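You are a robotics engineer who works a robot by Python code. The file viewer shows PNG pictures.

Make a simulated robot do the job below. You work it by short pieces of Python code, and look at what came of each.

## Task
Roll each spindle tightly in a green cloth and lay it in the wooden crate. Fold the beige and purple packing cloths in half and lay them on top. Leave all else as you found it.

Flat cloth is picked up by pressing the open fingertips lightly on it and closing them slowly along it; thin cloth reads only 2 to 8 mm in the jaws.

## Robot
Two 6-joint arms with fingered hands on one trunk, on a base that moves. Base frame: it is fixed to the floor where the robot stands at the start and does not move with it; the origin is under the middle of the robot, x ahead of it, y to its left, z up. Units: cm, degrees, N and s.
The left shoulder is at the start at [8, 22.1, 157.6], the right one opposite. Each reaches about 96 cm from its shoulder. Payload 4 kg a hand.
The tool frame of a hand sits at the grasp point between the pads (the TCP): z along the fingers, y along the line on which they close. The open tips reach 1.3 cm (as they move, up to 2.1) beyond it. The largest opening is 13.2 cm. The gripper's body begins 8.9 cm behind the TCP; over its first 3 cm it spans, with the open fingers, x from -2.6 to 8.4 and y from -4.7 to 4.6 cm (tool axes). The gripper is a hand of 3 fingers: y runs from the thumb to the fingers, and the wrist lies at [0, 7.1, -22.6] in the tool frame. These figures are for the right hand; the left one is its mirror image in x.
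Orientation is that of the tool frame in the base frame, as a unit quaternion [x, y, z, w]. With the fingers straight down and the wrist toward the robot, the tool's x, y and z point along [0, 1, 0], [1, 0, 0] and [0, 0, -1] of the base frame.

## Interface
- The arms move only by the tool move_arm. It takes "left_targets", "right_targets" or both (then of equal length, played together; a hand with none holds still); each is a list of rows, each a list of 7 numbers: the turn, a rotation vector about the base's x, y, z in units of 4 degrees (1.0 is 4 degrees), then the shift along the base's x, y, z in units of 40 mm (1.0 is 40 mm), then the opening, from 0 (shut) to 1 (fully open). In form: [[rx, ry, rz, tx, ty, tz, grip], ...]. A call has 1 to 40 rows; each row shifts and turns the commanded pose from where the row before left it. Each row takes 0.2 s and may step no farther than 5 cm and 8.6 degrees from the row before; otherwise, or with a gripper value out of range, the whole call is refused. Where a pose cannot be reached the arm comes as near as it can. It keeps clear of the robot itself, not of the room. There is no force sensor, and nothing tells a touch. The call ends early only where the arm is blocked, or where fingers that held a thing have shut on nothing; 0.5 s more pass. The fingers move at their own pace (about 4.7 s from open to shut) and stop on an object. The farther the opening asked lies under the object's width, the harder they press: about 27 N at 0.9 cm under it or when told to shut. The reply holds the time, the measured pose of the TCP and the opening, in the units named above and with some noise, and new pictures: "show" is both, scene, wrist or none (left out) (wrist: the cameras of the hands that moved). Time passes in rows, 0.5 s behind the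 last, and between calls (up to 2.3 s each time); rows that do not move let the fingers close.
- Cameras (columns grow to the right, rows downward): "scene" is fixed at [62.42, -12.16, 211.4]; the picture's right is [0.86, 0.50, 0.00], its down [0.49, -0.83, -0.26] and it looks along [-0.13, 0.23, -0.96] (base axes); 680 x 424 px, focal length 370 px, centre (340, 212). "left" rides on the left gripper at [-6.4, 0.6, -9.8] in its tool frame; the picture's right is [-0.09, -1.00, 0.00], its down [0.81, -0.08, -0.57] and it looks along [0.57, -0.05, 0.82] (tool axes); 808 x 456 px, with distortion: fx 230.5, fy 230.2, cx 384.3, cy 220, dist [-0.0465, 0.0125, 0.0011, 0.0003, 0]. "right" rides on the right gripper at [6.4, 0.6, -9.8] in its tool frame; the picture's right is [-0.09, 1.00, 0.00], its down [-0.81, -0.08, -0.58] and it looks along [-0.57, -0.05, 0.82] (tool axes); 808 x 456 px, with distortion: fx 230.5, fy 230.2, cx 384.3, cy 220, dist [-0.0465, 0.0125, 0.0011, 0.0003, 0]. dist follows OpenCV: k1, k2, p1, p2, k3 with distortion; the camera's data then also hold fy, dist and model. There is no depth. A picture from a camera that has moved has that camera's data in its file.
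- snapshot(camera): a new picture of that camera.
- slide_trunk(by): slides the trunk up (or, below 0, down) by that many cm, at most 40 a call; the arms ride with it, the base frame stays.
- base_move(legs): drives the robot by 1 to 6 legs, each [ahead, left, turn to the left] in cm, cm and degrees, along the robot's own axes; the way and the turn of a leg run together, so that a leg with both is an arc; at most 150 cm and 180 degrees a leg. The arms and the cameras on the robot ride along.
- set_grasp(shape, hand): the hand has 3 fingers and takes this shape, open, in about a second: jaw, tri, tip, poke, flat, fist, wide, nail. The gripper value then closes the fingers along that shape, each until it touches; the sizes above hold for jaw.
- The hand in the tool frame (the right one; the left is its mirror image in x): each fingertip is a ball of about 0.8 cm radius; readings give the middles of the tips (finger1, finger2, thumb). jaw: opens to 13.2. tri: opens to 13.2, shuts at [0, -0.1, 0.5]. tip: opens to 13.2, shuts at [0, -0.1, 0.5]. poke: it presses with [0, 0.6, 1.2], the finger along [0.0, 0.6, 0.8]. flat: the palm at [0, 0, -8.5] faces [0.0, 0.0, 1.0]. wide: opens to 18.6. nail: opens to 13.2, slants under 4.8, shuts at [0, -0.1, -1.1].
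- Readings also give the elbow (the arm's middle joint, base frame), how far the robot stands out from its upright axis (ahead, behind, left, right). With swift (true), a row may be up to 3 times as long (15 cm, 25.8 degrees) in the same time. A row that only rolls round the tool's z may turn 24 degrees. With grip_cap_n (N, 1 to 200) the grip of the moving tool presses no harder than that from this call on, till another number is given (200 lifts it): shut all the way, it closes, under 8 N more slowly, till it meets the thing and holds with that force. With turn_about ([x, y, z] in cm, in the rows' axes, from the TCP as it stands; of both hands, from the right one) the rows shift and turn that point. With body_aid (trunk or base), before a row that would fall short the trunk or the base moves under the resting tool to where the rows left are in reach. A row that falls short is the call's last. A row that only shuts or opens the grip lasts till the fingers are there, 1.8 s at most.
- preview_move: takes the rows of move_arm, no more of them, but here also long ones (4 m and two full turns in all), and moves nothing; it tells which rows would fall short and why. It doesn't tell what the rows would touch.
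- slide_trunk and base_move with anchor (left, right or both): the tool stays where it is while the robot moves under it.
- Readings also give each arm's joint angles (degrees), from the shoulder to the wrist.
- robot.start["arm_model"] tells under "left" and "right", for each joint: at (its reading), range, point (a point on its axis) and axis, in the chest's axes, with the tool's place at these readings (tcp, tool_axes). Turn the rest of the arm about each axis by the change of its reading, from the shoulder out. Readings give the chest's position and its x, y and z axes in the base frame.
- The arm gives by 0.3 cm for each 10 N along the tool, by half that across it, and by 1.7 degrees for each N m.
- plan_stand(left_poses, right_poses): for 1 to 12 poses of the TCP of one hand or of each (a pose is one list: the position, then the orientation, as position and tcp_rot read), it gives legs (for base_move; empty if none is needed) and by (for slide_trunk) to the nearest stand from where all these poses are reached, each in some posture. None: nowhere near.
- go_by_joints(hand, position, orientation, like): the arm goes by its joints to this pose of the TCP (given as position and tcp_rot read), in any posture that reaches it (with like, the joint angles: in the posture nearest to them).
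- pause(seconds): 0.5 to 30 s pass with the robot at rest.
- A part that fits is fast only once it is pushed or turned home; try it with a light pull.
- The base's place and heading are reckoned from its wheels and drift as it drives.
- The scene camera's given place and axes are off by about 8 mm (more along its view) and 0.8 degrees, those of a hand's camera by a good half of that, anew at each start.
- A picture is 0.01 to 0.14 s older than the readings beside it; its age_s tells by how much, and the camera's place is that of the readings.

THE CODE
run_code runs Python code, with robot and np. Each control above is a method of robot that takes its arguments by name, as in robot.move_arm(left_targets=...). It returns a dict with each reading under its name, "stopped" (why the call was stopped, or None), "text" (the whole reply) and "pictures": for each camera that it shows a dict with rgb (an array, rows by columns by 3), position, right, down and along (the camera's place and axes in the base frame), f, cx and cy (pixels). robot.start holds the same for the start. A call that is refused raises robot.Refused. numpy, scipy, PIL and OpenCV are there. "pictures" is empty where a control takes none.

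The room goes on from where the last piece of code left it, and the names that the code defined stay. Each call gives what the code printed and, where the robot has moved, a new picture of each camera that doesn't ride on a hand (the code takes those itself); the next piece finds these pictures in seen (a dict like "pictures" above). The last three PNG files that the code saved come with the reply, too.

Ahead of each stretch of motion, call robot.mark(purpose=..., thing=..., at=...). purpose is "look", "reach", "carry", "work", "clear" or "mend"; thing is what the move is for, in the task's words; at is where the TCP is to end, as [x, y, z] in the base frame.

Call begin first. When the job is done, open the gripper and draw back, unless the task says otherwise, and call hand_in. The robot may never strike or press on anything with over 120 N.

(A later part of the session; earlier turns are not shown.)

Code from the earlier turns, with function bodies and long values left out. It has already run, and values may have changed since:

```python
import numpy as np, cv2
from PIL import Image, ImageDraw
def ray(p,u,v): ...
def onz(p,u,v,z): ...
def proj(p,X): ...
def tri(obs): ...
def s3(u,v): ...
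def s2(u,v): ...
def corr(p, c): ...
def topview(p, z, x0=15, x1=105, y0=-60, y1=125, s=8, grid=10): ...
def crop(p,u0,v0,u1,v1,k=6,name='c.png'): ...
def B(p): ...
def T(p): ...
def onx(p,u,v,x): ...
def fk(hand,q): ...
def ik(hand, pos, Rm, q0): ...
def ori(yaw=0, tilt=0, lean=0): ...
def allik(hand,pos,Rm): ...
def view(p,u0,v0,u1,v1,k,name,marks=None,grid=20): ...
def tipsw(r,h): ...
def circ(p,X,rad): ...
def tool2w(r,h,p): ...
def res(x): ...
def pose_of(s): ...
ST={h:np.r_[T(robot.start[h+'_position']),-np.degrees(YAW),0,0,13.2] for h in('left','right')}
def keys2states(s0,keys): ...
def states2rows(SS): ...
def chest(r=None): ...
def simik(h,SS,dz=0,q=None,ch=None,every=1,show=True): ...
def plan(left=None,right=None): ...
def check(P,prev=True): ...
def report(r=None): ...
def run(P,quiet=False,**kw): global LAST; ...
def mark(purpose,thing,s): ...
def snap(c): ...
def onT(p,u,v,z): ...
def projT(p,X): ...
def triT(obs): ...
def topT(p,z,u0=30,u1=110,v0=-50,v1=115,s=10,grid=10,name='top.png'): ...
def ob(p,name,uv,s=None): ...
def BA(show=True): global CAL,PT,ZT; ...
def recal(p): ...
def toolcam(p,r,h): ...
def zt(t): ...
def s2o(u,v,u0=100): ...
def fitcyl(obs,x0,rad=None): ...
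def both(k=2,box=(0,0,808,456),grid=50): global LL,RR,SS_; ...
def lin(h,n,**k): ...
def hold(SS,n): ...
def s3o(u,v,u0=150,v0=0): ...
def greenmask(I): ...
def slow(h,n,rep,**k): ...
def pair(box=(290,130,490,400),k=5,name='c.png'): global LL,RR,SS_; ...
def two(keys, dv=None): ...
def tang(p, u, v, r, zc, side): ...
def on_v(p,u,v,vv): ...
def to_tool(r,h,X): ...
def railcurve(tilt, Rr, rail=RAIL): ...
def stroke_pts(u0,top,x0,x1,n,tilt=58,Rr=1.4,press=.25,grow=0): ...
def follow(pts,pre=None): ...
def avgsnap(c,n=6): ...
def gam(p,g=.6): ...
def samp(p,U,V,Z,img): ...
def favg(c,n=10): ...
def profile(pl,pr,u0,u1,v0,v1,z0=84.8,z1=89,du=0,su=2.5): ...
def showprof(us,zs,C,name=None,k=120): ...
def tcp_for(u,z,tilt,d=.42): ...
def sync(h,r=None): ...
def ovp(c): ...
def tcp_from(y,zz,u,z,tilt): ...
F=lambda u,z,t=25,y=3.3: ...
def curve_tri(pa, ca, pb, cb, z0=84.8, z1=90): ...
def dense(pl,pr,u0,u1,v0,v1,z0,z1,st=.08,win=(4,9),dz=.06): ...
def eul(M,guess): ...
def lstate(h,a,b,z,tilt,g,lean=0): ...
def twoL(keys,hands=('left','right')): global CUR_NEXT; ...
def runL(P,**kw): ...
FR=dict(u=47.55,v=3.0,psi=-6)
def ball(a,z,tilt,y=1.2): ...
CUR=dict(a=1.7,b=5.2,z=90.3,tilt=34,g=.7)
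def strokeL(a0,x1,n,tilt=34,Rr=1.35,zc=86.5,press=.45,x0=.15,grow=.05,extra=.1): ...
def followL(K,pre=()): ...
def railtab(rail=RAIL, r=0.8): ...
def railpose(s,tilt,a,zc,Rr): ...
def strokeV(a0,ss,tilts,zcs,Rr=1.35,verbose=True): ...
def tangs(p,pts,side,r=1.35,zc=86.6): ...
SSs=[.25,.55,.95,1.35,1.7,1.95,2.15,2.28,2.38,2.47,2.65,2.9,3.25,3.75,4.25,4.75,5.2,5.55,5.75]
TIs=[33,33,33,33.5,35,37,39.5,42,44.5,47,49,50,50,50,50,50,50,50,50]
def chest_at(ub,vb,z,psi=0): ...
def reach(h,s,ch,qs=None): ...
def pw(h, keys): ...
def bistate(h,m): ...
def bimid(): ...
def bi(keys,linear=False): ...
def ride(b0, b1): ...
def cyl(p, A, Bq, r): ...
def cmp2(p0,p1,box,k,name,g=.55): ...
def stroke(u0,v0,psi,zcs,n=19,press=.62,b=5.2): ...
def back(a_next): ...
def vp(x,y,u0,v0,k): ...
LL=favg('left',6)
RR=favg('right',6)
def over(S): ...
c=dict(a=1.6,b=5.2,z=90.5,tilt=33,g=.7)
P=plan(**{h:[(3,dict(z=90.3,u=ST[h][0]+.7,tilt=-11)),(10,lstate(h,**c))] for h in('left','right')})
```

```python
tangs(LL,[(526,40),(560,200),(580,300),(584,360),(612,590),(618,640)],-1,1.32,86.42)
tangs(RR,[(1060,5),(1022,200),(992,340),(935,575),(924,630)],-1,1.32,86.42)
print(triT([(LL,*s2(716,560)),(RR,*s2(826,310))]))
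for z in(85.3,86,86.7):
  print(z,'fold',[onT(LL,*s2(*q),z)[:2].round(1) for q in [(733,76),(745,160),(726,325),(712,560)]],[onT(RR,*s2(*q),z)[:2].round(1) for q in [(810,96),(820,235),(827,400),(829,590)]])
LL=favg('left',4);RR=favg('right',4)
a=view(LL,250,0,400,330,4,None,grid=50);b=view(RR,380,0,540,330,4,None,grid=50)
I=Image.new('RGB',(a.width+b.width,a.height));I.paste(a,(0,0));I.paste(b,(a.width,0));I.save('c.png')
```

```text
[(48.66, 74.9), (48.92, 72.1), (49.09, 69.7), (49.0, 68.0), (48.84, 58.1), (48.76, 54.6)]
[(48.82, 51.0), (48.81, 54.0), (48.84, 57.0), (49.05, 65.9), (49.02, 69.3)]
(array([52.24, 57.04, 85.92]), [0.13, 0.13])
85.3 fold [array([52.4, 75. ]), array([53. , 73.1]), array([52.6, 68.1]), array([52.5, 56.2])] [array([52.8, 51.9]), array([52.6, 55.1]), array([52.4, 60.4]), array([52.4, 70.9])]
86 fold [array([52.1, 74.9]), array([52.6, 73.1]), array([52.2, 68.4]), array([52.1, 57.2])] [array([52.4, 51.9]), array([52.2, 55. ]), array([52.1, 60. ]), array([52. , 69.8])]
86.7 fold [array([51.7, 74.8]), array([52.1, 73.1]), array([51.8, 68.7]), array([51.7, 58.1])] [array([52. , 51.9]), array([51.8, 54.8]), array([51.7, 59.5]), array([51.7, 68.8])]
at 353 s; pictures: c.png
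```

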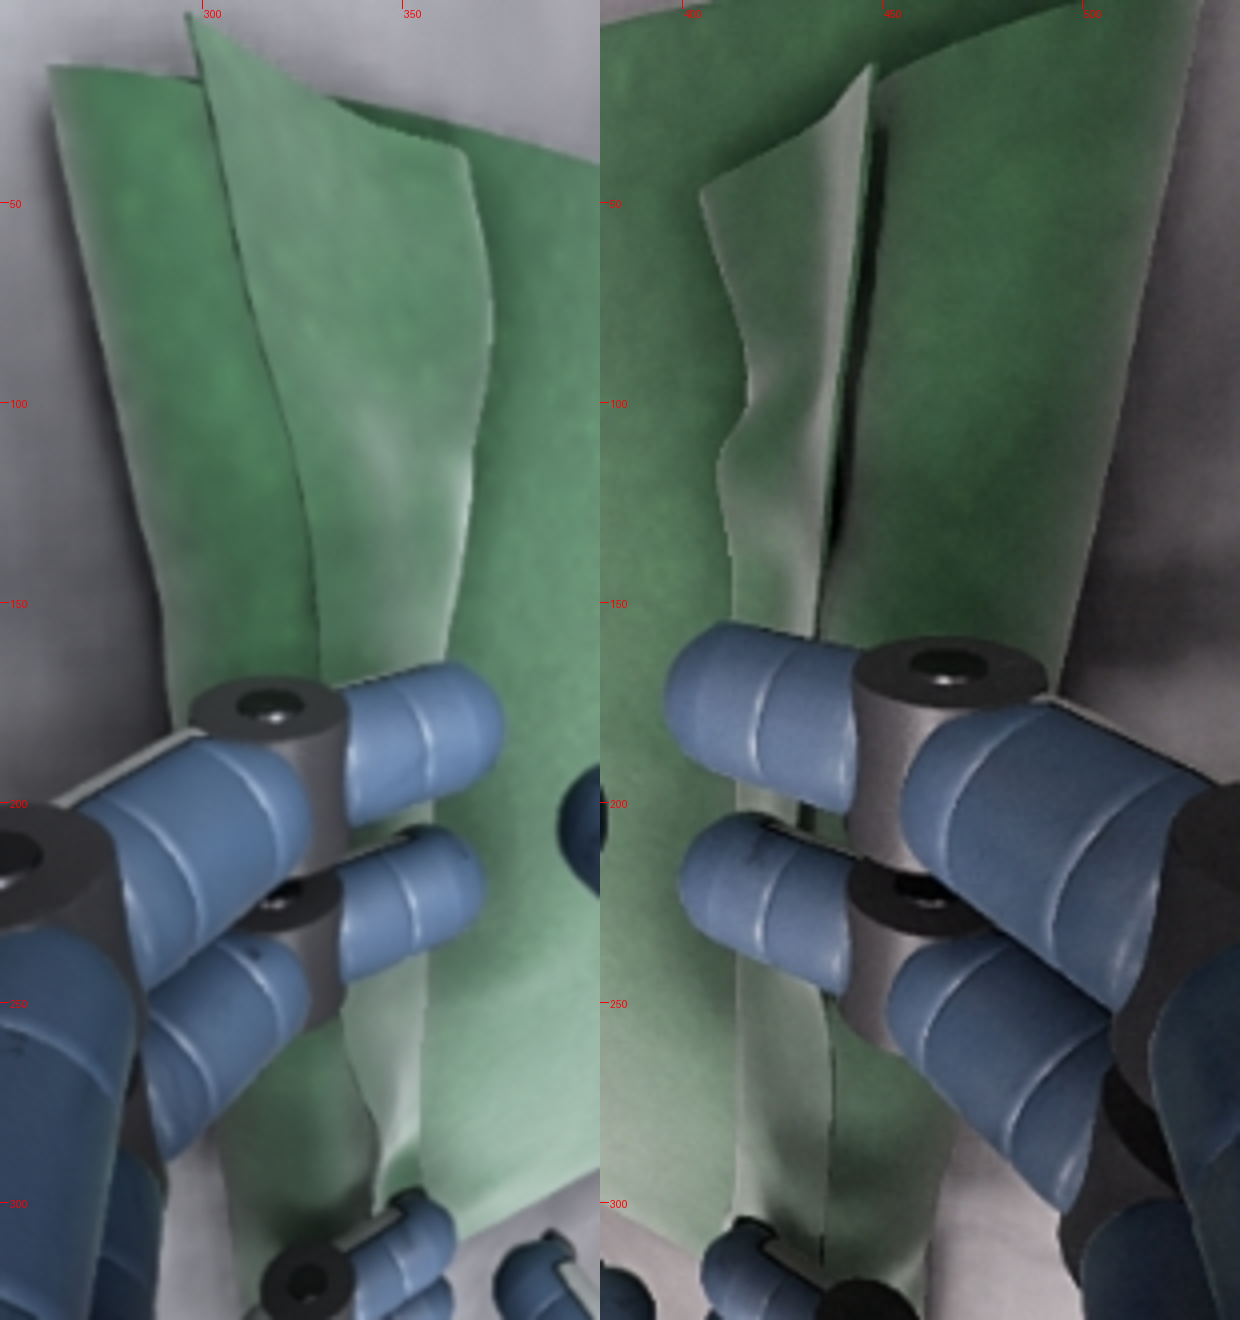

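```python
P=stroke(48.95,62.8,-0.3,[86.42,86.45,86.6,86.65,86.6],n=19,press=.62)
check(P,prev=False)
mark('work','roll spindle in green cloth',P['right'][-1])
runL(P)
both(2)
```

```text
left 22 rows, max turn 2.5, max shift 1.0
left ik err max 0.00 at 20 min [ -58.  -32.   98. -105.  -58.  -96.] max [-43. -23. 118. -72. -43. -69.] step [2. 1. 2. 4. 2. 4.] end [ -43.  -23.   98. -105.  -43.  -69.]
right 22 rows, max turn 2.5, max shift 1.0
right ik err max 0.00 at 15 min [-66. -26.  95. -99. -67. -96.] max [-51. -18. 114. -72. -54. -74.] step [2. 1. 2. 3. 2. 3.] end [-51. -18.  95. -99. -54. -74.]
left cmd [  60.83   68.     88.41 -180.19   50.     -0.23    0.7 ] off [ 0.05 -0.17  0.47] [-0.5  0.9 -0.1] w 0.62 tips [[-1.22, 1.29, 0.61], [1.15, 1.29, 0.63], [-0.09, -1.33, 0.51]] q [-42.8, -23.2, 100.2, -102.9, -43.0, -71.4]
right cmd [ 60.81  57.6   88.44 179.81  50.    -0.23   0.7 ] off [-0.09 -0.03  0.37] [0.1 1.1 0.2] w 0.78 tips [[1.2, 1.32, 0.6], [-1.23, 1.25, 0.6], [-0.01, -1.31, 0.41]] q [-51.6, -18.3, 96.8, -97.3, -53.1, -76.4]
t 358.4 chest [6.31, 61.76, 145.64] base [6.35, 61.9, 9.9]
at 359 s; pictures: scene, r.png, l.png
```

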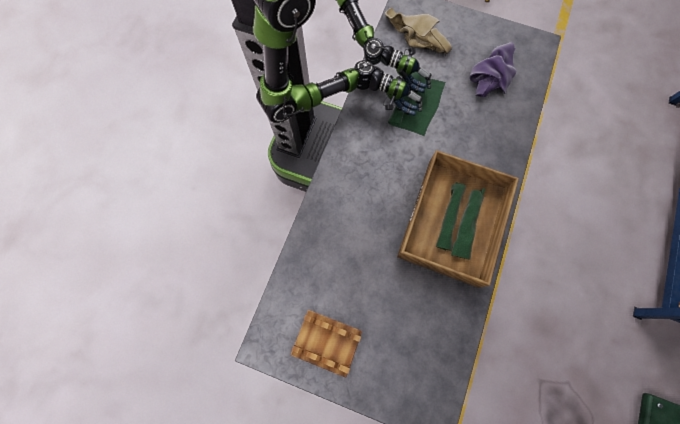

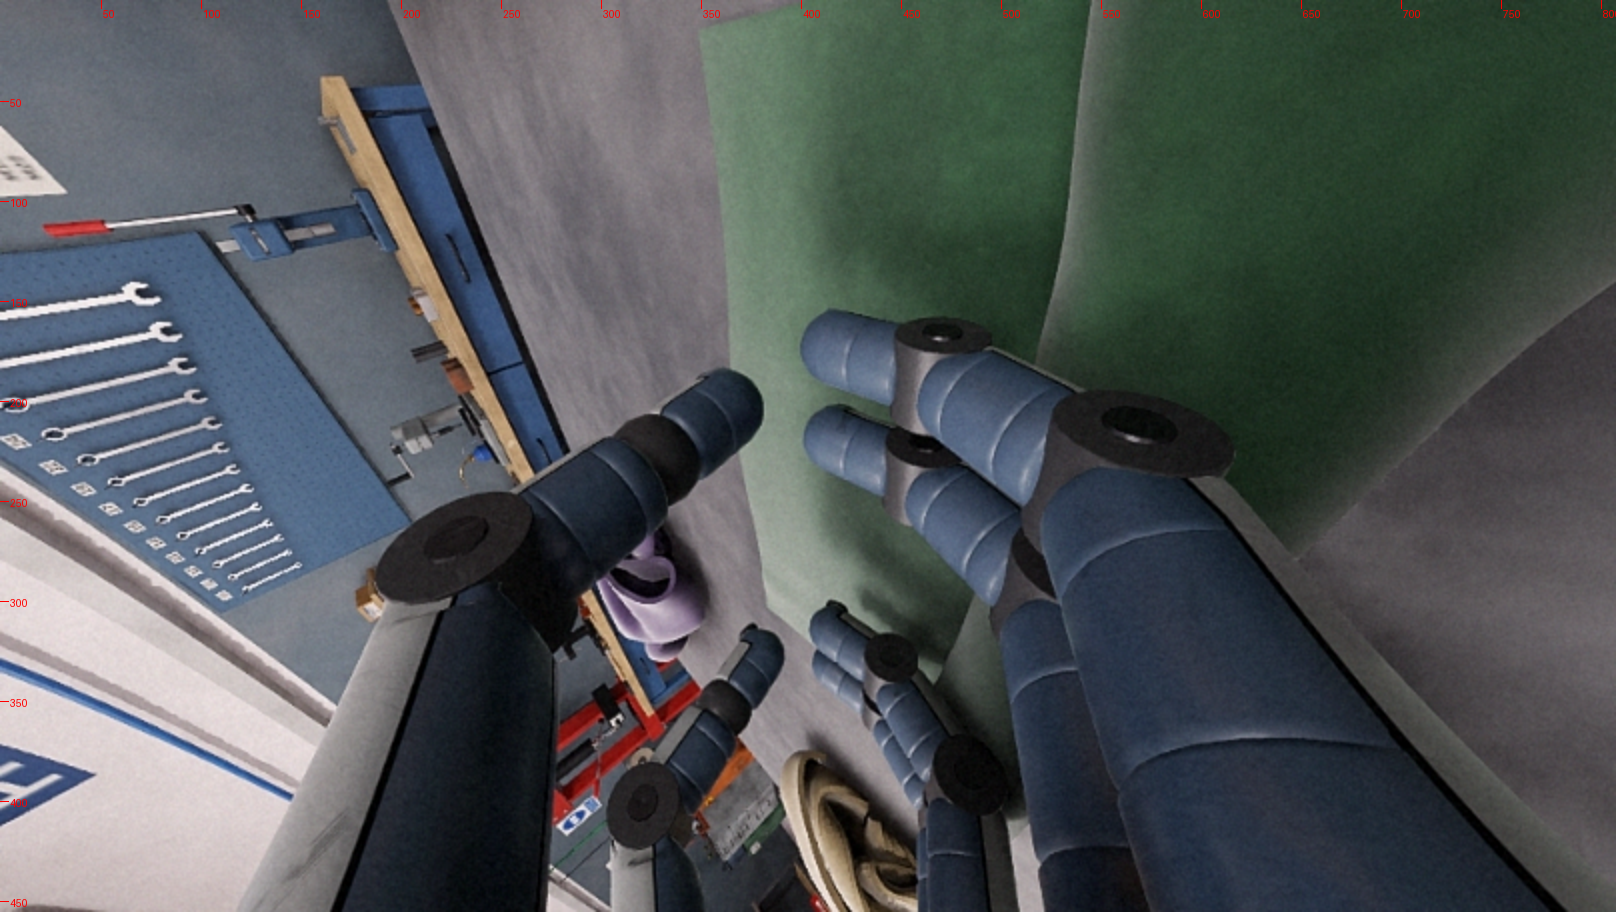

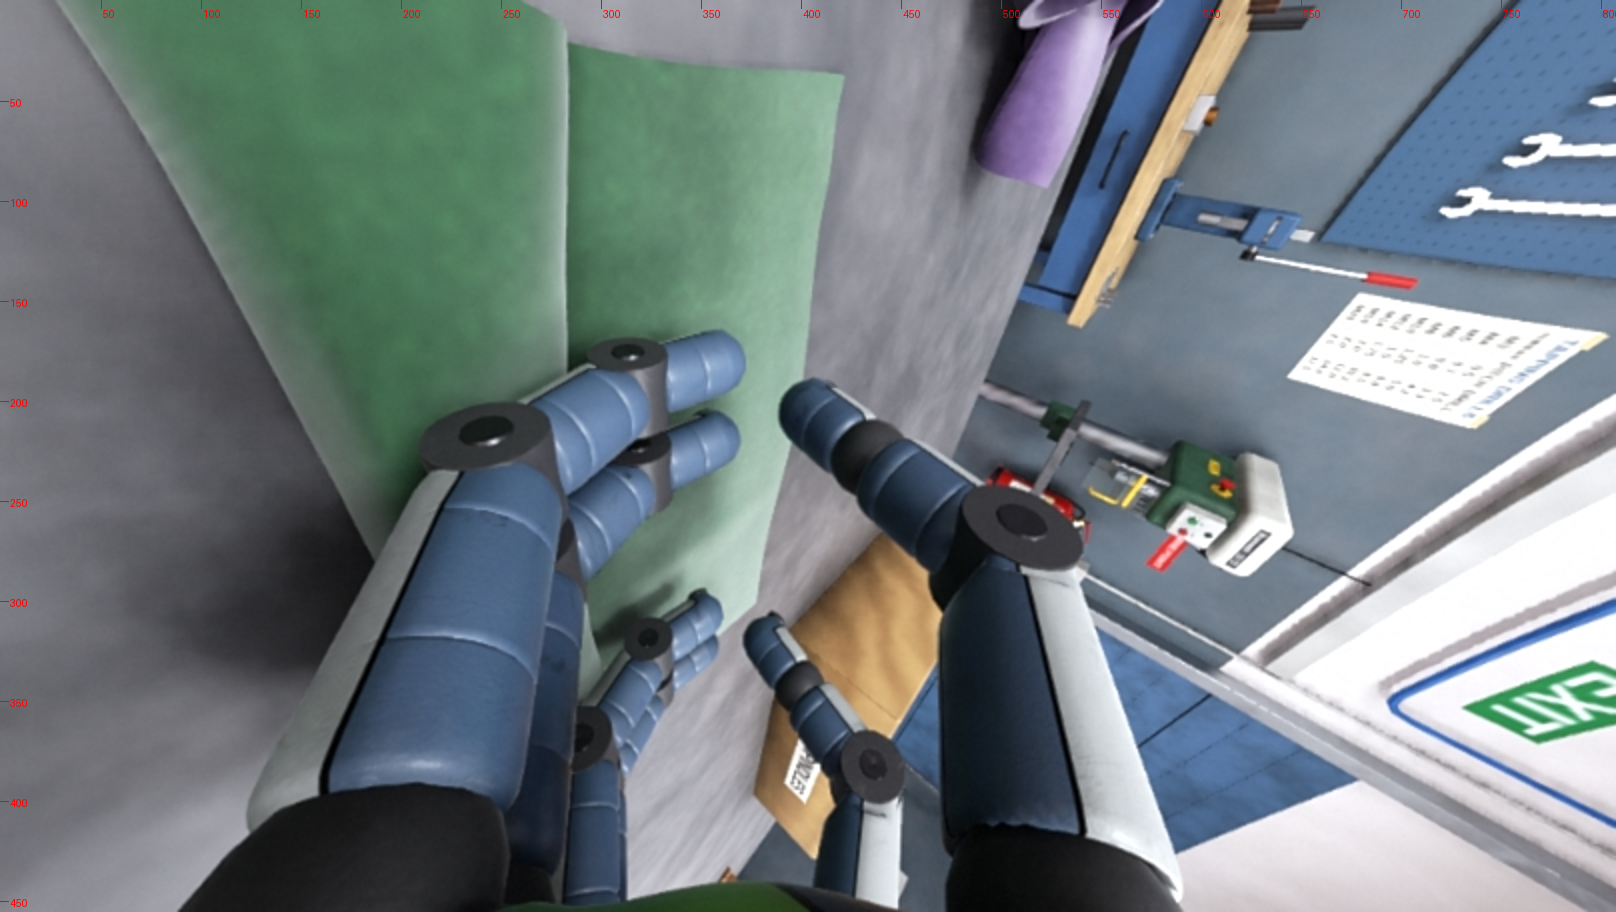

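```python
SSx2=list(SSs)+[5.85,5.95,6.06,6.3];TIx2=list(TIs)+[51,52,53,54]
K=strokeV(0,SSx2,TIx2,np.r_[np.full(19,85.98),86.02,86.05,86.08,86.1],verbose=False)
def back2(a_next,z_next=90.6):
    a=CUR['a'];z=CUR['z']
    return twoL([(2,dict(a=a,z=z+1.3,tilt=53)),(2,dict(a=a-1.3,z=z+2.3,tilt=48)),(5,dict(a=a_next,z=z_next,tilt=33))])
runL(followL(K[-4:]))
runL(back2(7.6))
both(2)
```

```text
left cmd [  62.67   67.99   88.48 -180.18   54.     -0.24    0.7 ] off [ 0.13 -0.02  0.01] [-0.2  0.3 -0.1] w 0.62 tips [[-1.17, 1.2, 0.54], [1.09, 1.43, 0.58], [-0.09, -1.33, 0.51]] q [-40.8, -20.9, 94.9, -113.2, -43.8, -62.2]
right cmd [ 62.64  57.59  88.51 179.82  54.    -0.24   0.7 ] off [ 0.01 -0.01  0.03] [0.1 0.3 0. ] w 0.9 tips [[1.21, 1.25, 0.51], [-1.23, 1.28, 0.48], [-0.01, -1.31, 0.41]] q [-49.6, -16.2, 91.5, -106.1, -53.5, -68.5]
t 360.0 chest [6.46, 61.83, 145.63] base [6.35, 61.91, 9.9]
left cmd [  56.58   68.02   90.6  -180.25   33.     -0.16    0.7 ] off [ 0.08  0.   -0.05] [-0.1 -0.   0.2] w 0.62 tips [[-1.17, 1.2, 0.54], [1.21, 1.19, 0.5], [-0.09, -1.33, 0.51]] q [-44.3, -26.8, 115.1, -67.5, -45.1, -104.9]
right cmd [ 56.55  57.62  90.63 179.75  33.    -0.16   0.7 ] off [ 0.   -0.08 -0.05] [-0.2 -0.2 -0.1] w 0.82 tips [[1.19, 1.05, 0.52], [-1.16, 1.19, 0.48], [-0.01, -1.31, 0.41]] q [-53.4, -21.3, 111.4, -69.6, -56.3, -101.9]
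t 362.4 chest [6.45, 61.82, 145.64] base [6.35, 61.9, 9.9]
at 362 s; pictures: scene, r.png, l.png
```

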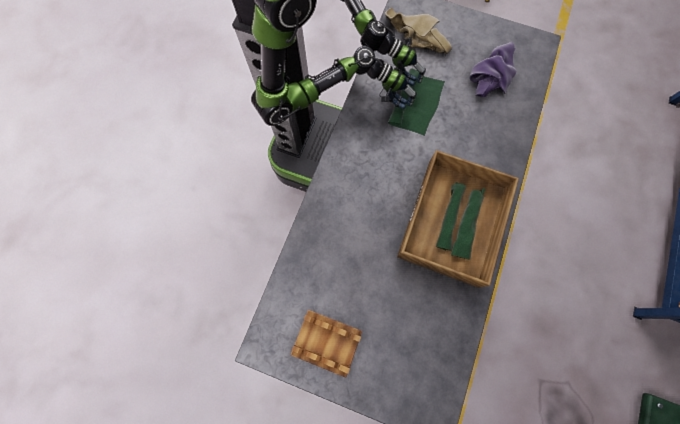

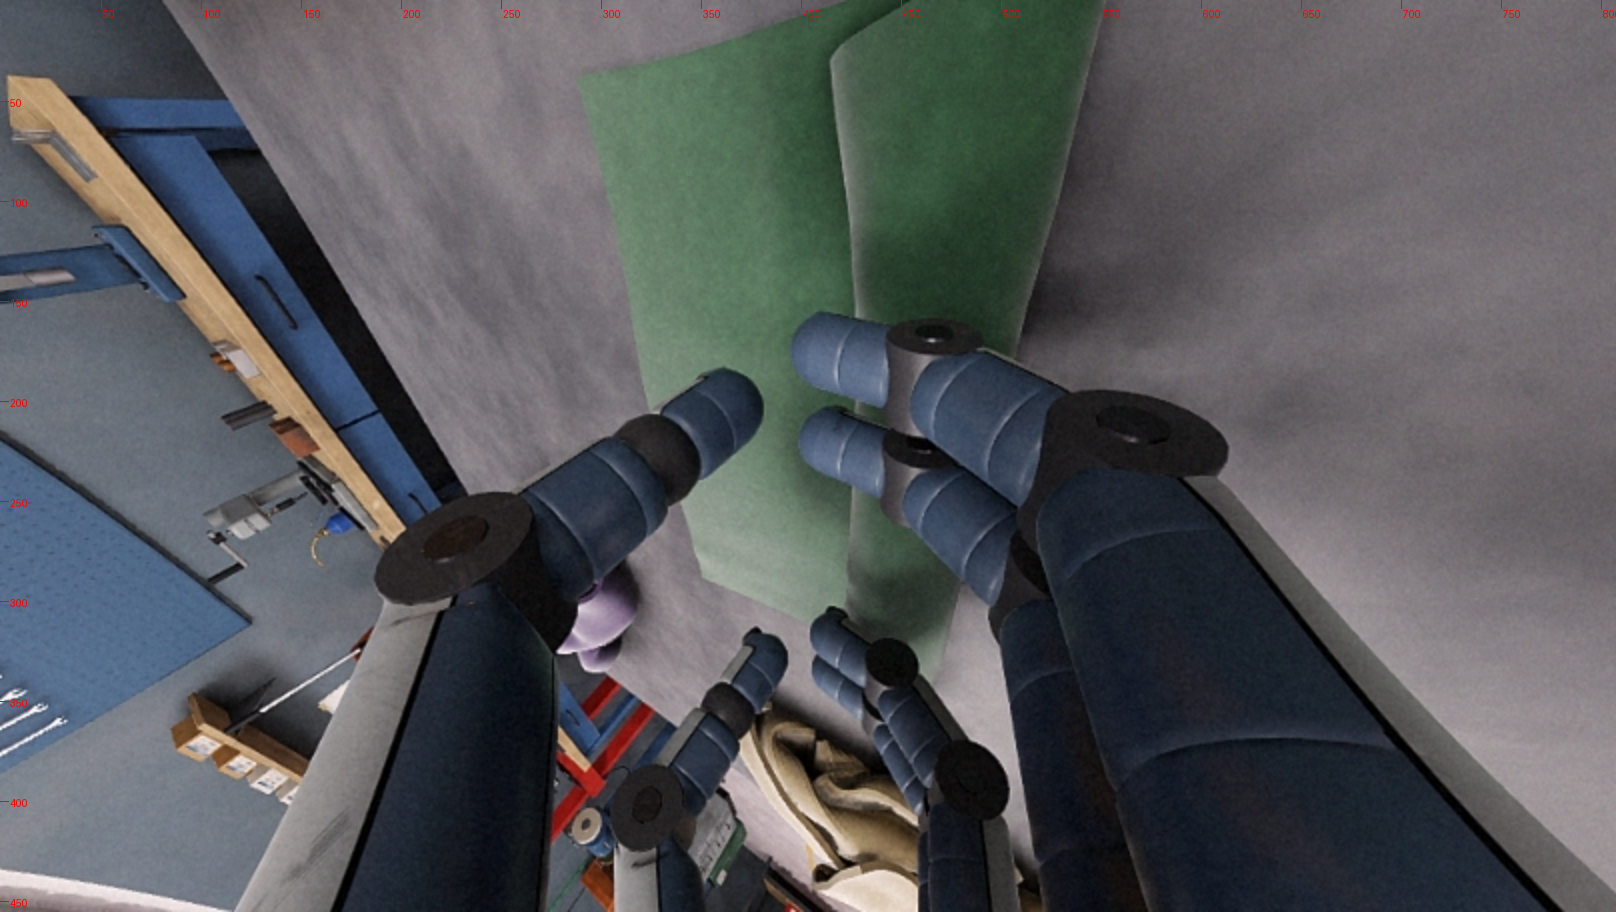

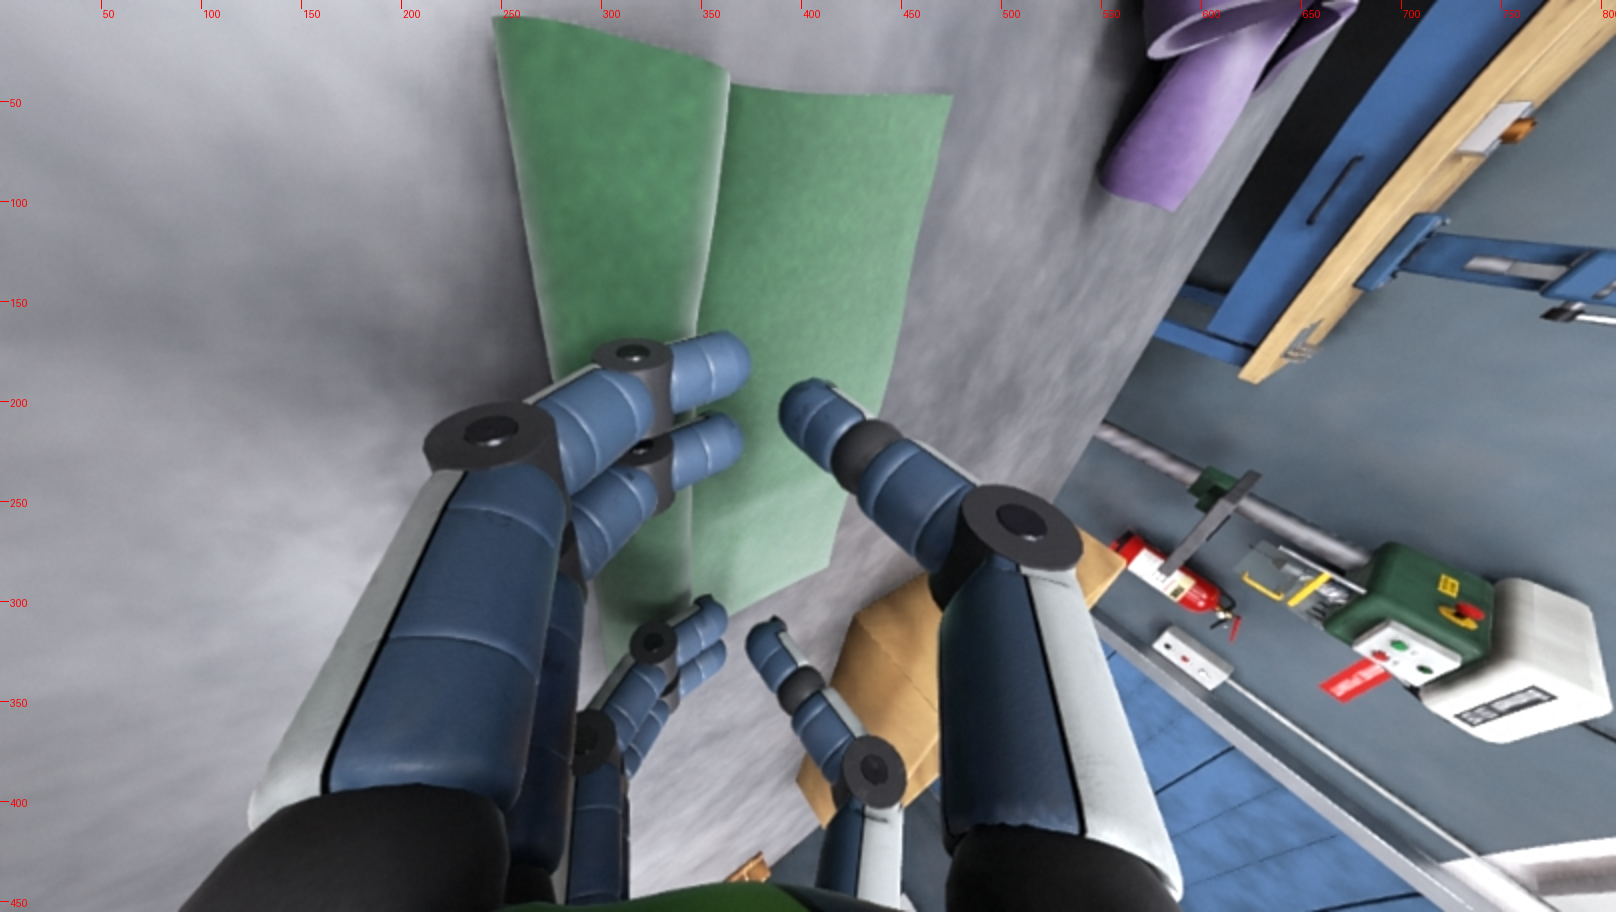

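```python
r_,zc_=1.45,86.6
tangs(LL,[(493,20),(520,200),(552,380),(597,590),(608,660)],-1,r_,zc_)
tangs(RR,[(1102,5),(1055,200),(1018,350),(960,590),(942,660)],-1,r_,zc_)
tangs(LL,[(730,72),(716,200),(696,330),(691,520),(691,590)],1,r_,zc_)
tangs(RR,[(831,60),(848,200),(856,310),(852,500),(847,590)],1,r_,zc_)
print('far',[onT(LL,*s2(*q),85.15)[:2].round(2) for q in [(953,96),(912,250),(882,410),(828,567)]],[onT(RR,*s2(*q),85.15)[:2].round(2) for q in [(579,76),(620,250),(648,405),(702,575)]])
```

```text
[(54.29, 75.1), (54.2, 72.2), (54.17, 67.8), (54.27, 58.7), (54.12, 53.7)]
[(54.06, 51.2), (54.1, 54.0), (54.17, 57.1), (54.2, 65.9), (54.23, 70.4)]
[(56.01, 74.8), (55.77, 72.3), (55.27, 68.9), (55.1, 61.5), (55.08, 57.3)]
[(55.71, 51.4), (55.35, 53.9), (55.12, 56.4), (55.15, 62.8), (55.28, 67.5)]
far [array([67.45, 75.44]), array([67.35, 70.14]), array([68.23, 62.09]), array([67.22, 50.14])] [array([67.11, 50.38]), array([67.23, 55.88]), array([68.08, 63.12]), array([67.43, 75.41])]
at 362 s; pictures: none, as the robot has not moved
```

```python
def stroke2(u0,v0,psi,zcs,n=23,press=.62,b=5.2):
    FR.update(u=u0,v=v0,psi=psi);CUR.update(b=b,g=.7)
    ss=SSx2[:n];ti=TIx2[:n];zc=np.interp(ss,np.linspace(.3,5.7,len(zcs)),zcs)-press-np.interp(ss,[5.75,6.06],[0,.12])
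    K=strokeV(0,ss,ti,zc,verbose=False)
    return followL(K[1:],pre=[(2,dict(a=K[0]['a'],z=K[0]['z']+.85,tilt=33)),(2,K[0])])
P=stroke2(54.35,62.8,0,[86.62,86.68,86.75,86.8,86.8])
check(P,prev=False)
mark('work','roll spindle in green cloth',P['right'][-1])
runL(P)
both(2)
```

```text
left 26 rows, max turn 2.5, max shift 1.0
left ik err max 0.00 at 2 min [ -45.  -27.   89. -118.  -46. -106.] max [-33. -14. 115. -67. -36. -59.] step [2. 1. 2. 5. 2. 5.] end [ -33.  -14.   89. -118.  -37.  -59.]
right 26 rows, max turn 2.5, max shift 1.0
right ik err max 0.00 at 19 min [ -54.  -21.   86. -110.  -56. -103.] max [-41. -10. 111. -69. -45. -65.] step [2. 1. 2. 4. 2. 4.] end [ -41.  -10.   86. -110.  -45.  -65.]
left cmd [  68.04   68.06   88.44 -180.     54.      0.      0.7 ] off [ 0.09 -0.04 -0.  ] [0.1 0.1 0. ] w 0.66 tips [[-1.17, 1.2, 0.54], [1.23, 1.23, 0.55], [-0.09, -1.33, 0.51]] q [-33.6, -14.5, 89.8, -117.3, -37.5, -59.6]
right cmd [ 68.07  57.66  88.47 180.    54.     0.     0.7 ] off [-0.03 -0.09 -0.06] [-0.2  0.   0.1] w 0.9 tips [[1.18, 1.24, 0.5], [-1.24, 1.27, 0.55], [-0.01, -1.31, 0.41]] q [-41.3, -10.8, 86.5, -110.5, -45.4, -65.6]
t 368.3 chest [6.46, 61.82, 145.63] base [6.34, 61.9, 9.9]
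at 368 s; pictures: scene, r.png, l.png
```

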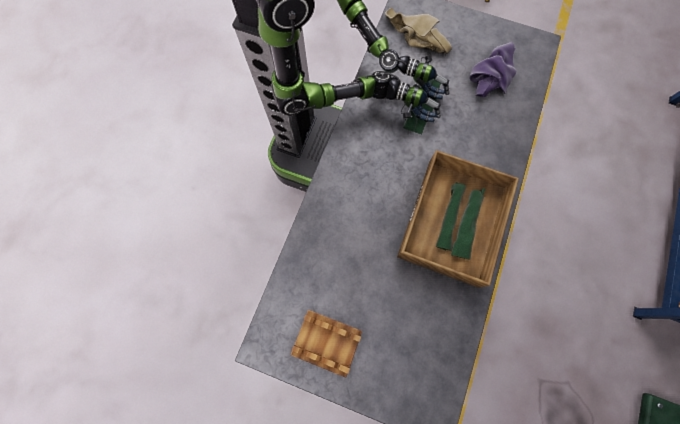

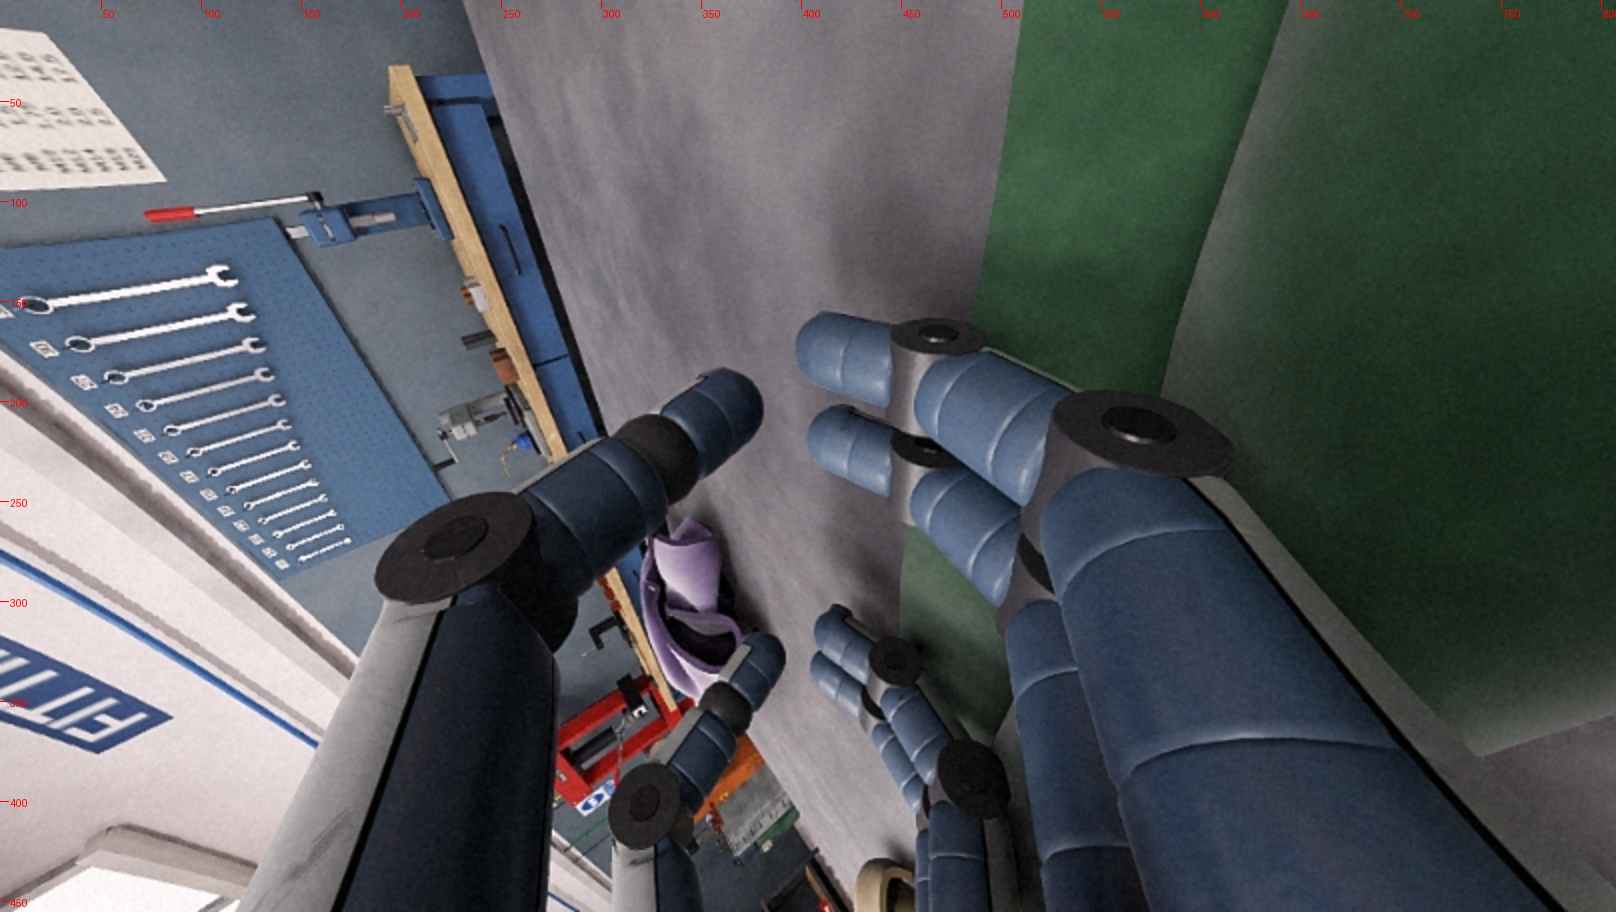

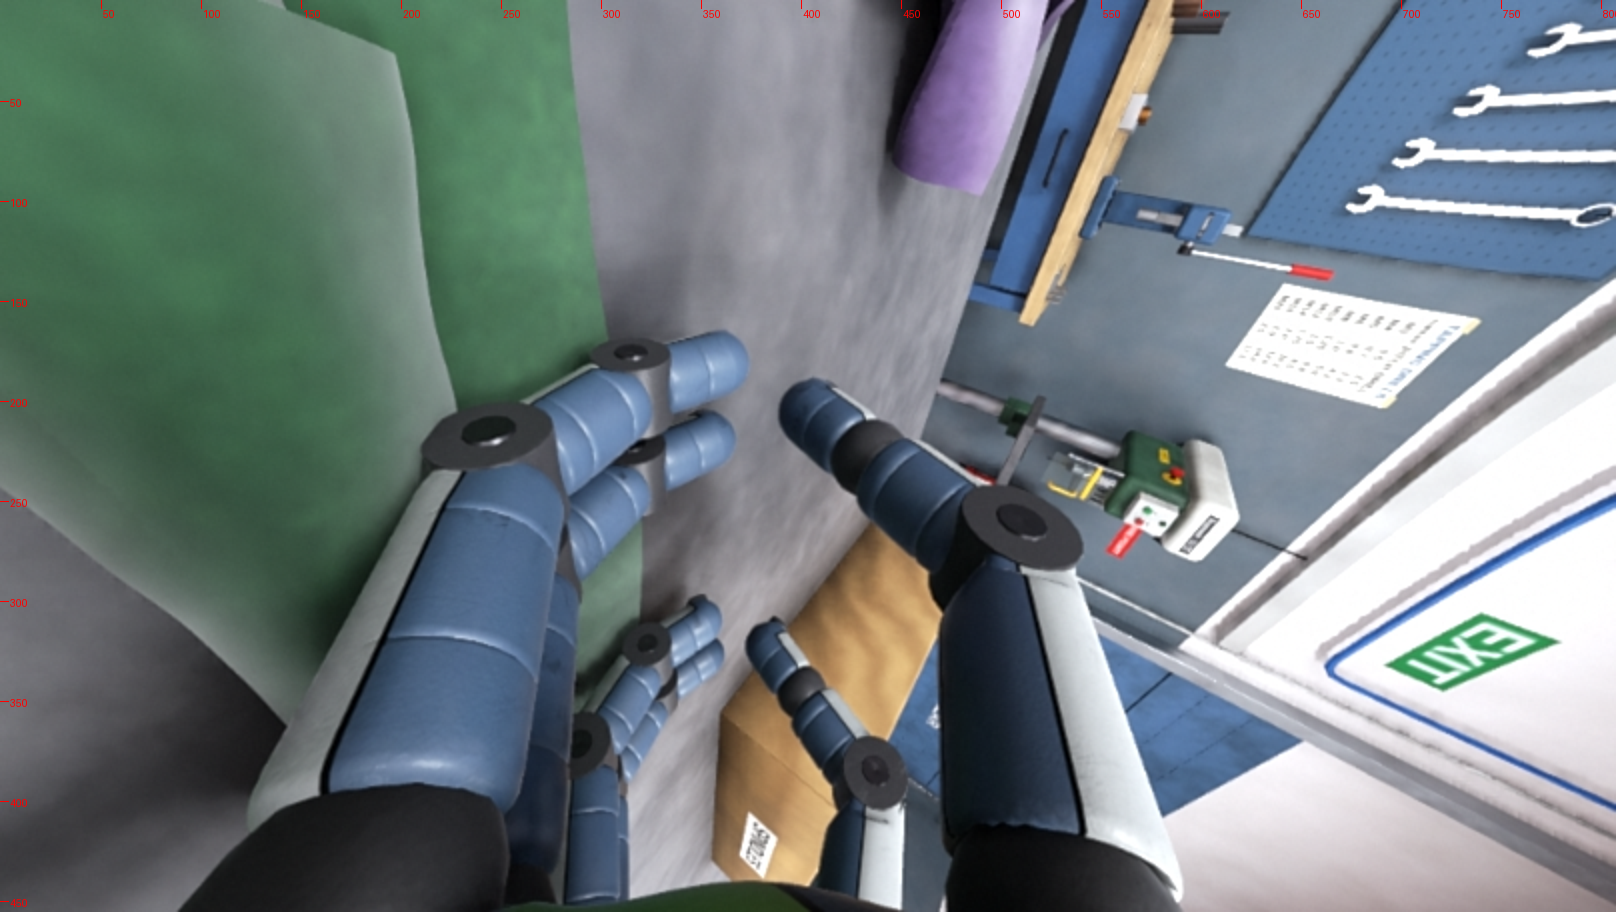

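```python
r_,zc_=1.5,86.65
tangs(LL,[(3,488),(150,595),(285,722)],-1,r_,zc_)
tangs(RR,[(1610,714),(1480,755)],-1,r_,zc_)
tangs(LL,[(396,58),(418,200),(455,400)],1,r_,zc_)
tangs(RR,[(1288,5),(1215,205),(1161,390),(997,735)],1,r_,zc_)
print('far',[onT(LL,*s2(*q),85.15)[:2].round(2) for q in [(568,5),(590,200),(608,335),(641,550)]],[onT(RR,*s2(*q),85.15)[:2].round(2) for q in [(1024,5),(1000,160),(970,315),(902,560)]])
```

```text
[(60.27, 70.8), (60.32, 69.2), (60.26, 66.3)]
[(60.27, 56.7), (60.3, 57.7)]
[(61.29, 74.2), (61.11, 72.9), (60.83, 70.3)]
[(61.2, 51.9), (61.1, 53.3), (60.88, 55.3), (60.88, 64.6)]
far [array([66.24, 75.33]), array([66.28, 72.41]), array([66.39, 69.53]), array([66.77, 61.82])] [array([65.98, 51.2 ]), array([65.96, 53.12]), array([66.05, 55.79]), array([66.89, 63.78])]
at 368 s; pictures: none, as the robot has not moved
```

```python
runL(back2(7.4))
both(2)
```

```text
left cmd [  61.75   68.06   90.6  -180.     33.      0.      0.7 ] off [ 0.12 -0.01 -0.01] [0.  0.  0.1] w 0.59 tips [[-1.24, 1.16, 0.58], [1.17, 1.23, 0.58], [-0.09, -1.33, 0.51]] q [-36.3, -20.5, 111.0, -61.9, -39.2, -112.8]
right cmd [ 61.78  57.66  90.63 180.    33.     0.     0.7 ] off [ 0.02 -0.09 -0.08] [-0.   0.1  0.1] w 0.86 tips [[1.18, 1.24, 0.5], [-1.25, 1.22, 0.52], [-0.01, -1.31, 0.41]] q [-44.2, -16.2, 107.7, -65.3, -48.0, -108.2]
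t 370.7 chest [6.48, 61.82, 145.64] base [6.35, 61.9, 9.9]
at 371 s; pictures: scene, r.png, l.png
```

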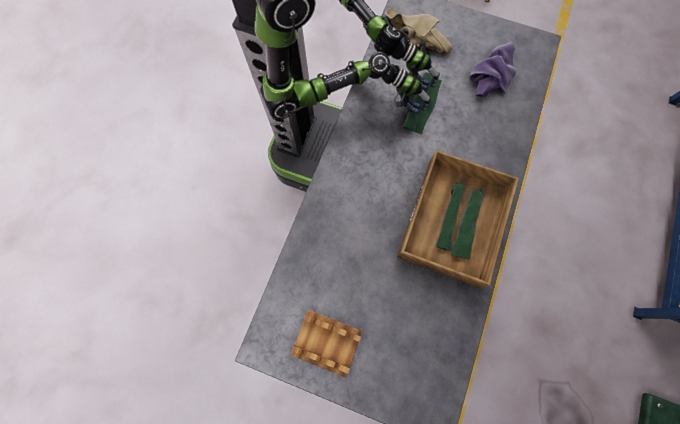

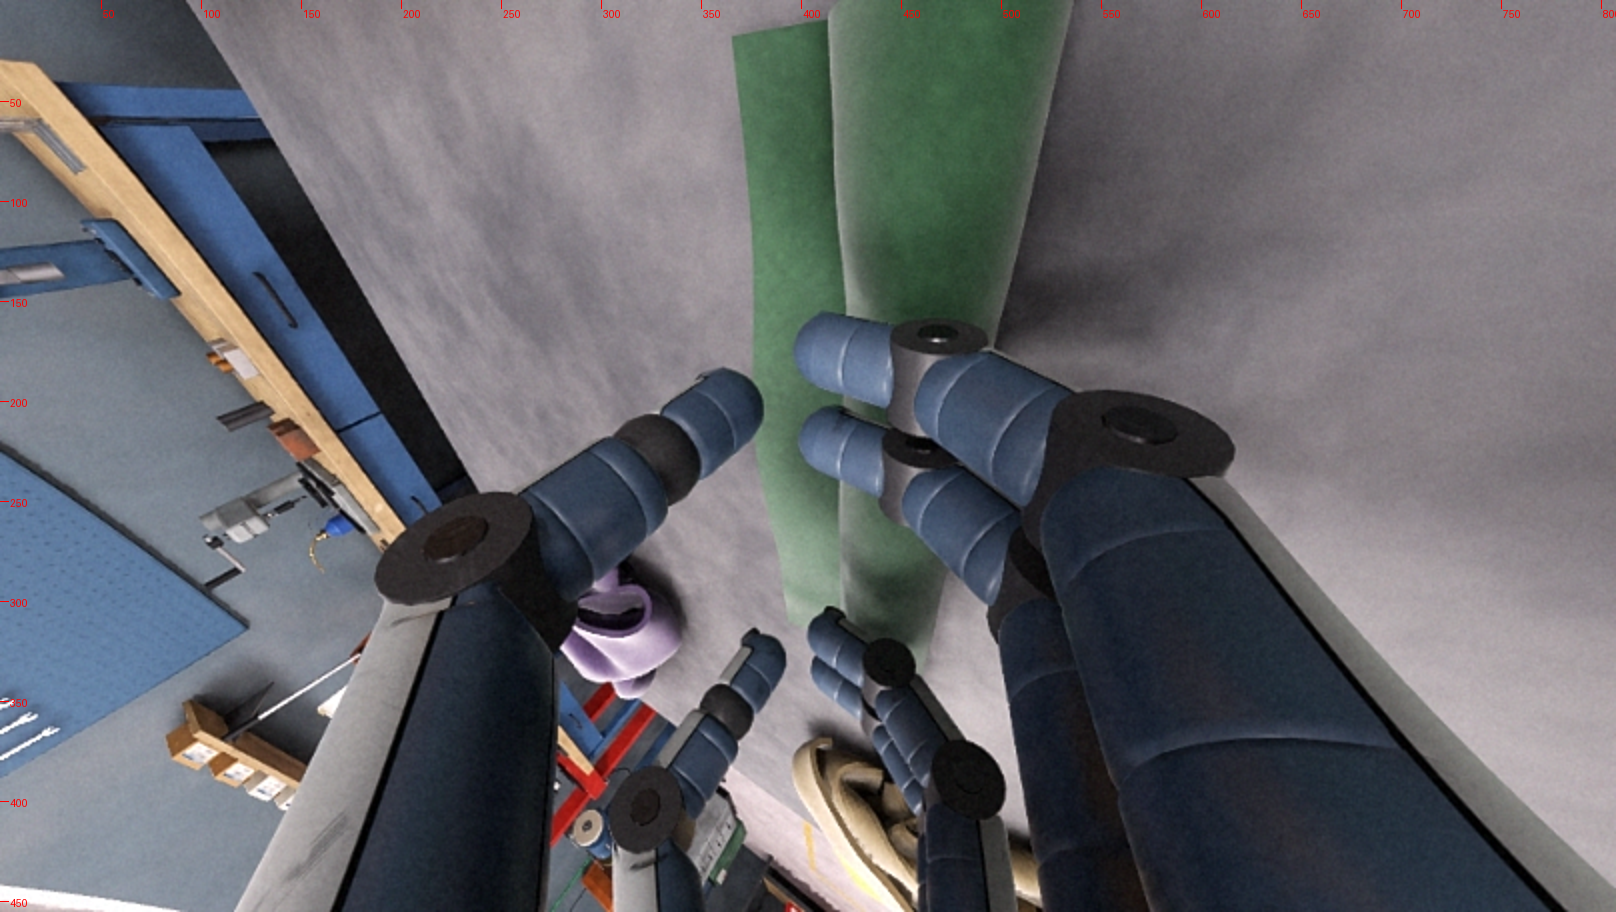

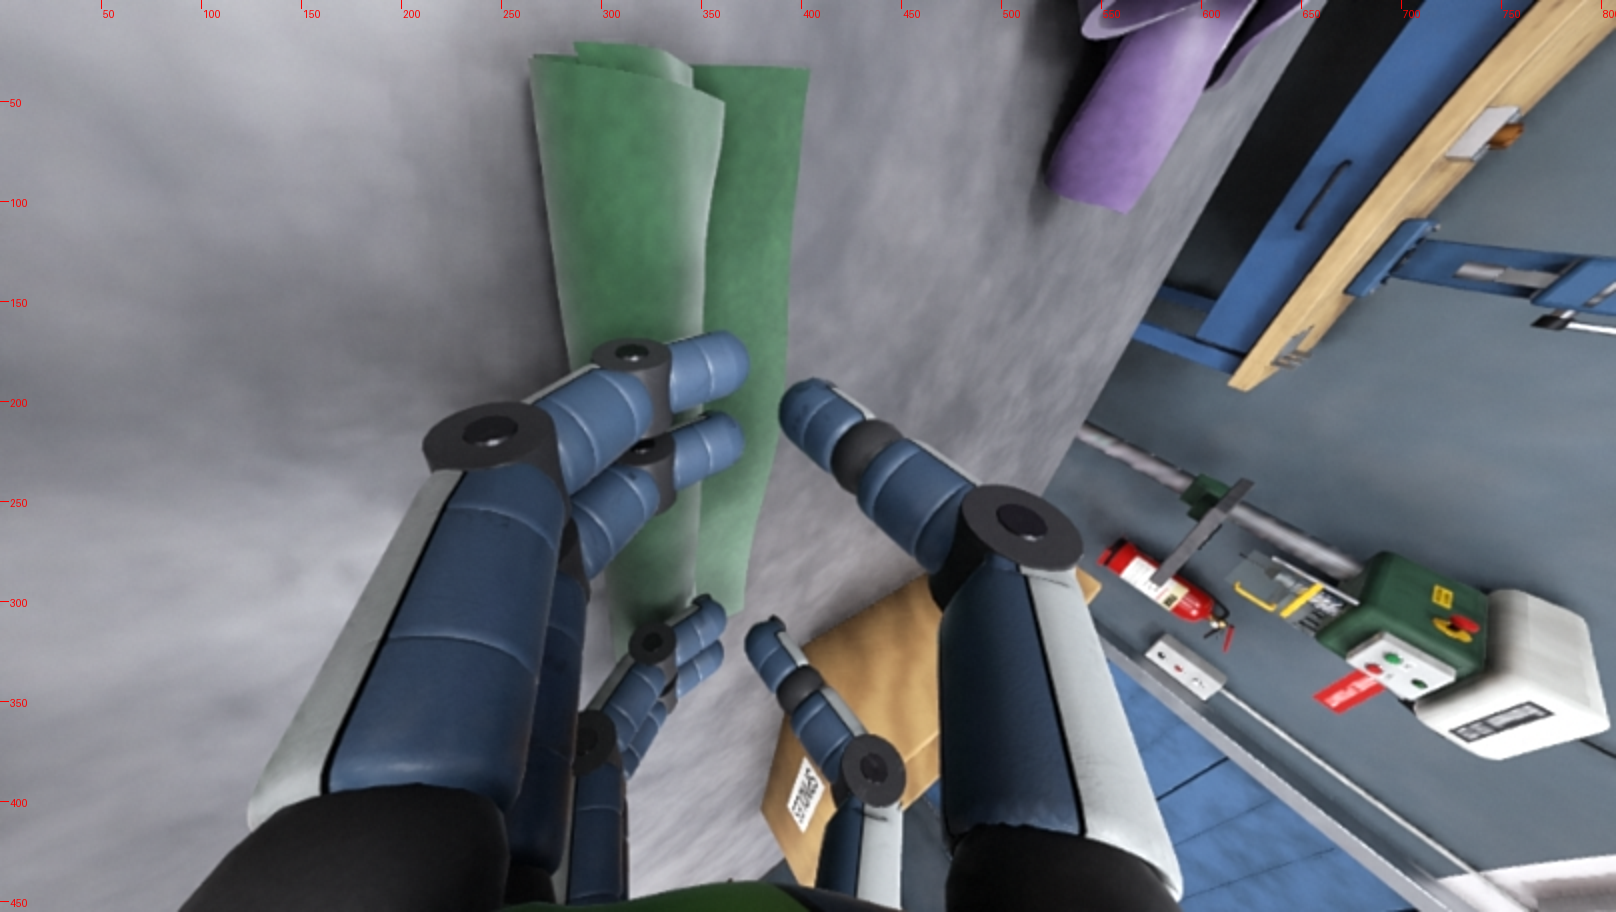

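```python
r_,zc_=1.5,86.65
tangs(LL,[(529,62),(547,220),(571,380),(607,590),(616,655)],-1,r_,zc_)
tangs(RR,[(1073,5),(1030,190),(994,340),(946,575),(929,655)],-1,r_,zc_)
tangs(LL,[(724,105),(708,220),(704,330),(699,520),(695,590)],1,r_,zc_)
tangs(RR,[(828,20),(836,200),(846,310),(839,500),(841,590)],1,r_,zc_)
print('far',[onT(LL,*s2(*q),85.15)[:2].round(2) for q in [(809,70),(793,240),(778,440),(743,610)]],[onT(RR,*s2(*q),85.15)[:2].round(2) for q in [(732,37),(752,250),(757,450),(787,620)]])
```

```text
[(60.01, 74.6), (59.91, 71.7), (59.9, 67.7), (59.93, 58.4), (59.83, 53.8)]
[(59.79, 51.1), (59.87, 53.8), (59.99, 57.0), (59.96, 65.5), (59.92, 70.5)]
[(61.0, 74.3), (60.69, 71.9), (60.65, 69.0), (60.6, 61.5), (60.46, 57.4)]
[(60.95, 50.8), (60.81, 53.9), (60.55, 56.4), (60.73, 62.9), (60.62, 67.6)]
far [array([66.22, 75.44]), array([66.39, 70.78]), array([66.91, 62.26]), array([66.02, 50.18])] [array([66.08, 50.39]), array([66.13, 55.67]), array([66.91, 63.82]), array([66.28, 75.64])]
at 371 s; pictures: none, as the robot has not moved
```

```python
P=stroke(60.05,62.8,0,[86.75,86.8,86.85,86.9,86.9],n=19,press=.62)
mark('work','roll spindle in green cloth',P['right'][-1])
runL(P)
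a=CUR['a'];z=CUR['z']
P=twoL([(2,dict(a=a,z=z+1.3,tilt=49)),(2,dict(a=a-1.3,z=z+2.4,tilt=42,g=1.2)),(8,dict(a=5.0,z=91.0,tilt=0,g=5.5,b=5.4))])
mark('reach','rolled spindle',P['right'][-1])
runL(P)
both(2)
```

```text
left cmd [  71.9    68.06   88.71 -180.     50.      0.      0.7 ] off [ 0.15 -0.04  0.23] [-0.3  0.6  0.2] w 0.62 tips [[-1.16, 1.21, 0.52], [1.14, 1.4, 0.61], [-0.09, -1.33, 0.51]] q [-28.8, -9.7, 89.5, -107.1, -29.6, -69.8]
right cmd [ 71.93  57.66  88.74 180.    50.     0.     0.7 ] off [ 0.02 -0.05  0.25] [0.2 0.9 0.1] w 0.86 tips [[1.18, 1.29, 0.63], [-1.18, 1.32, 0.45], [-0.01, -1.31, 0.41]] q [-35.7, -6.5, 86.8, -101.5, -37.2, -74.8]
t 375.7 chest [6.36, 61.77, 145.64] base [6.35, 61.9, 9.9]
left cmd [  65.05   68.26   91.   -180.      0.      0.      5.5 ] off [ 0.13 -0.   -0.05] [ 0.2 -0.   0.1] w 5.3 tips [[-1.16, 3.51, 0.63], [1.22, 3.57, 0.61], [0.0, -3.61, 0.52]] q [-23.0, -0.9, 106.4, -15.3, -68.3, -156.9]
right cmd [ 65.08  57.46  91.03 180.     0.     0.     5.5 ] off [ 0.01 -0.11 -0.05] [-0.2 -0.1  0.2] w 5.34 tips [[1.23, 3.53, 0.59], [-1.19, 3.47, 0.58], [0.1, -3.56, 0.39]] q [-29.0, 1.5, 103.8, -20.0, -70.1, -149.6]
t 378.7 chest [6.61, 61.84, 145.64] base [6.35, 61.9, 9.9]
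at 379 s; pictures: scene, r.png, l.png
```

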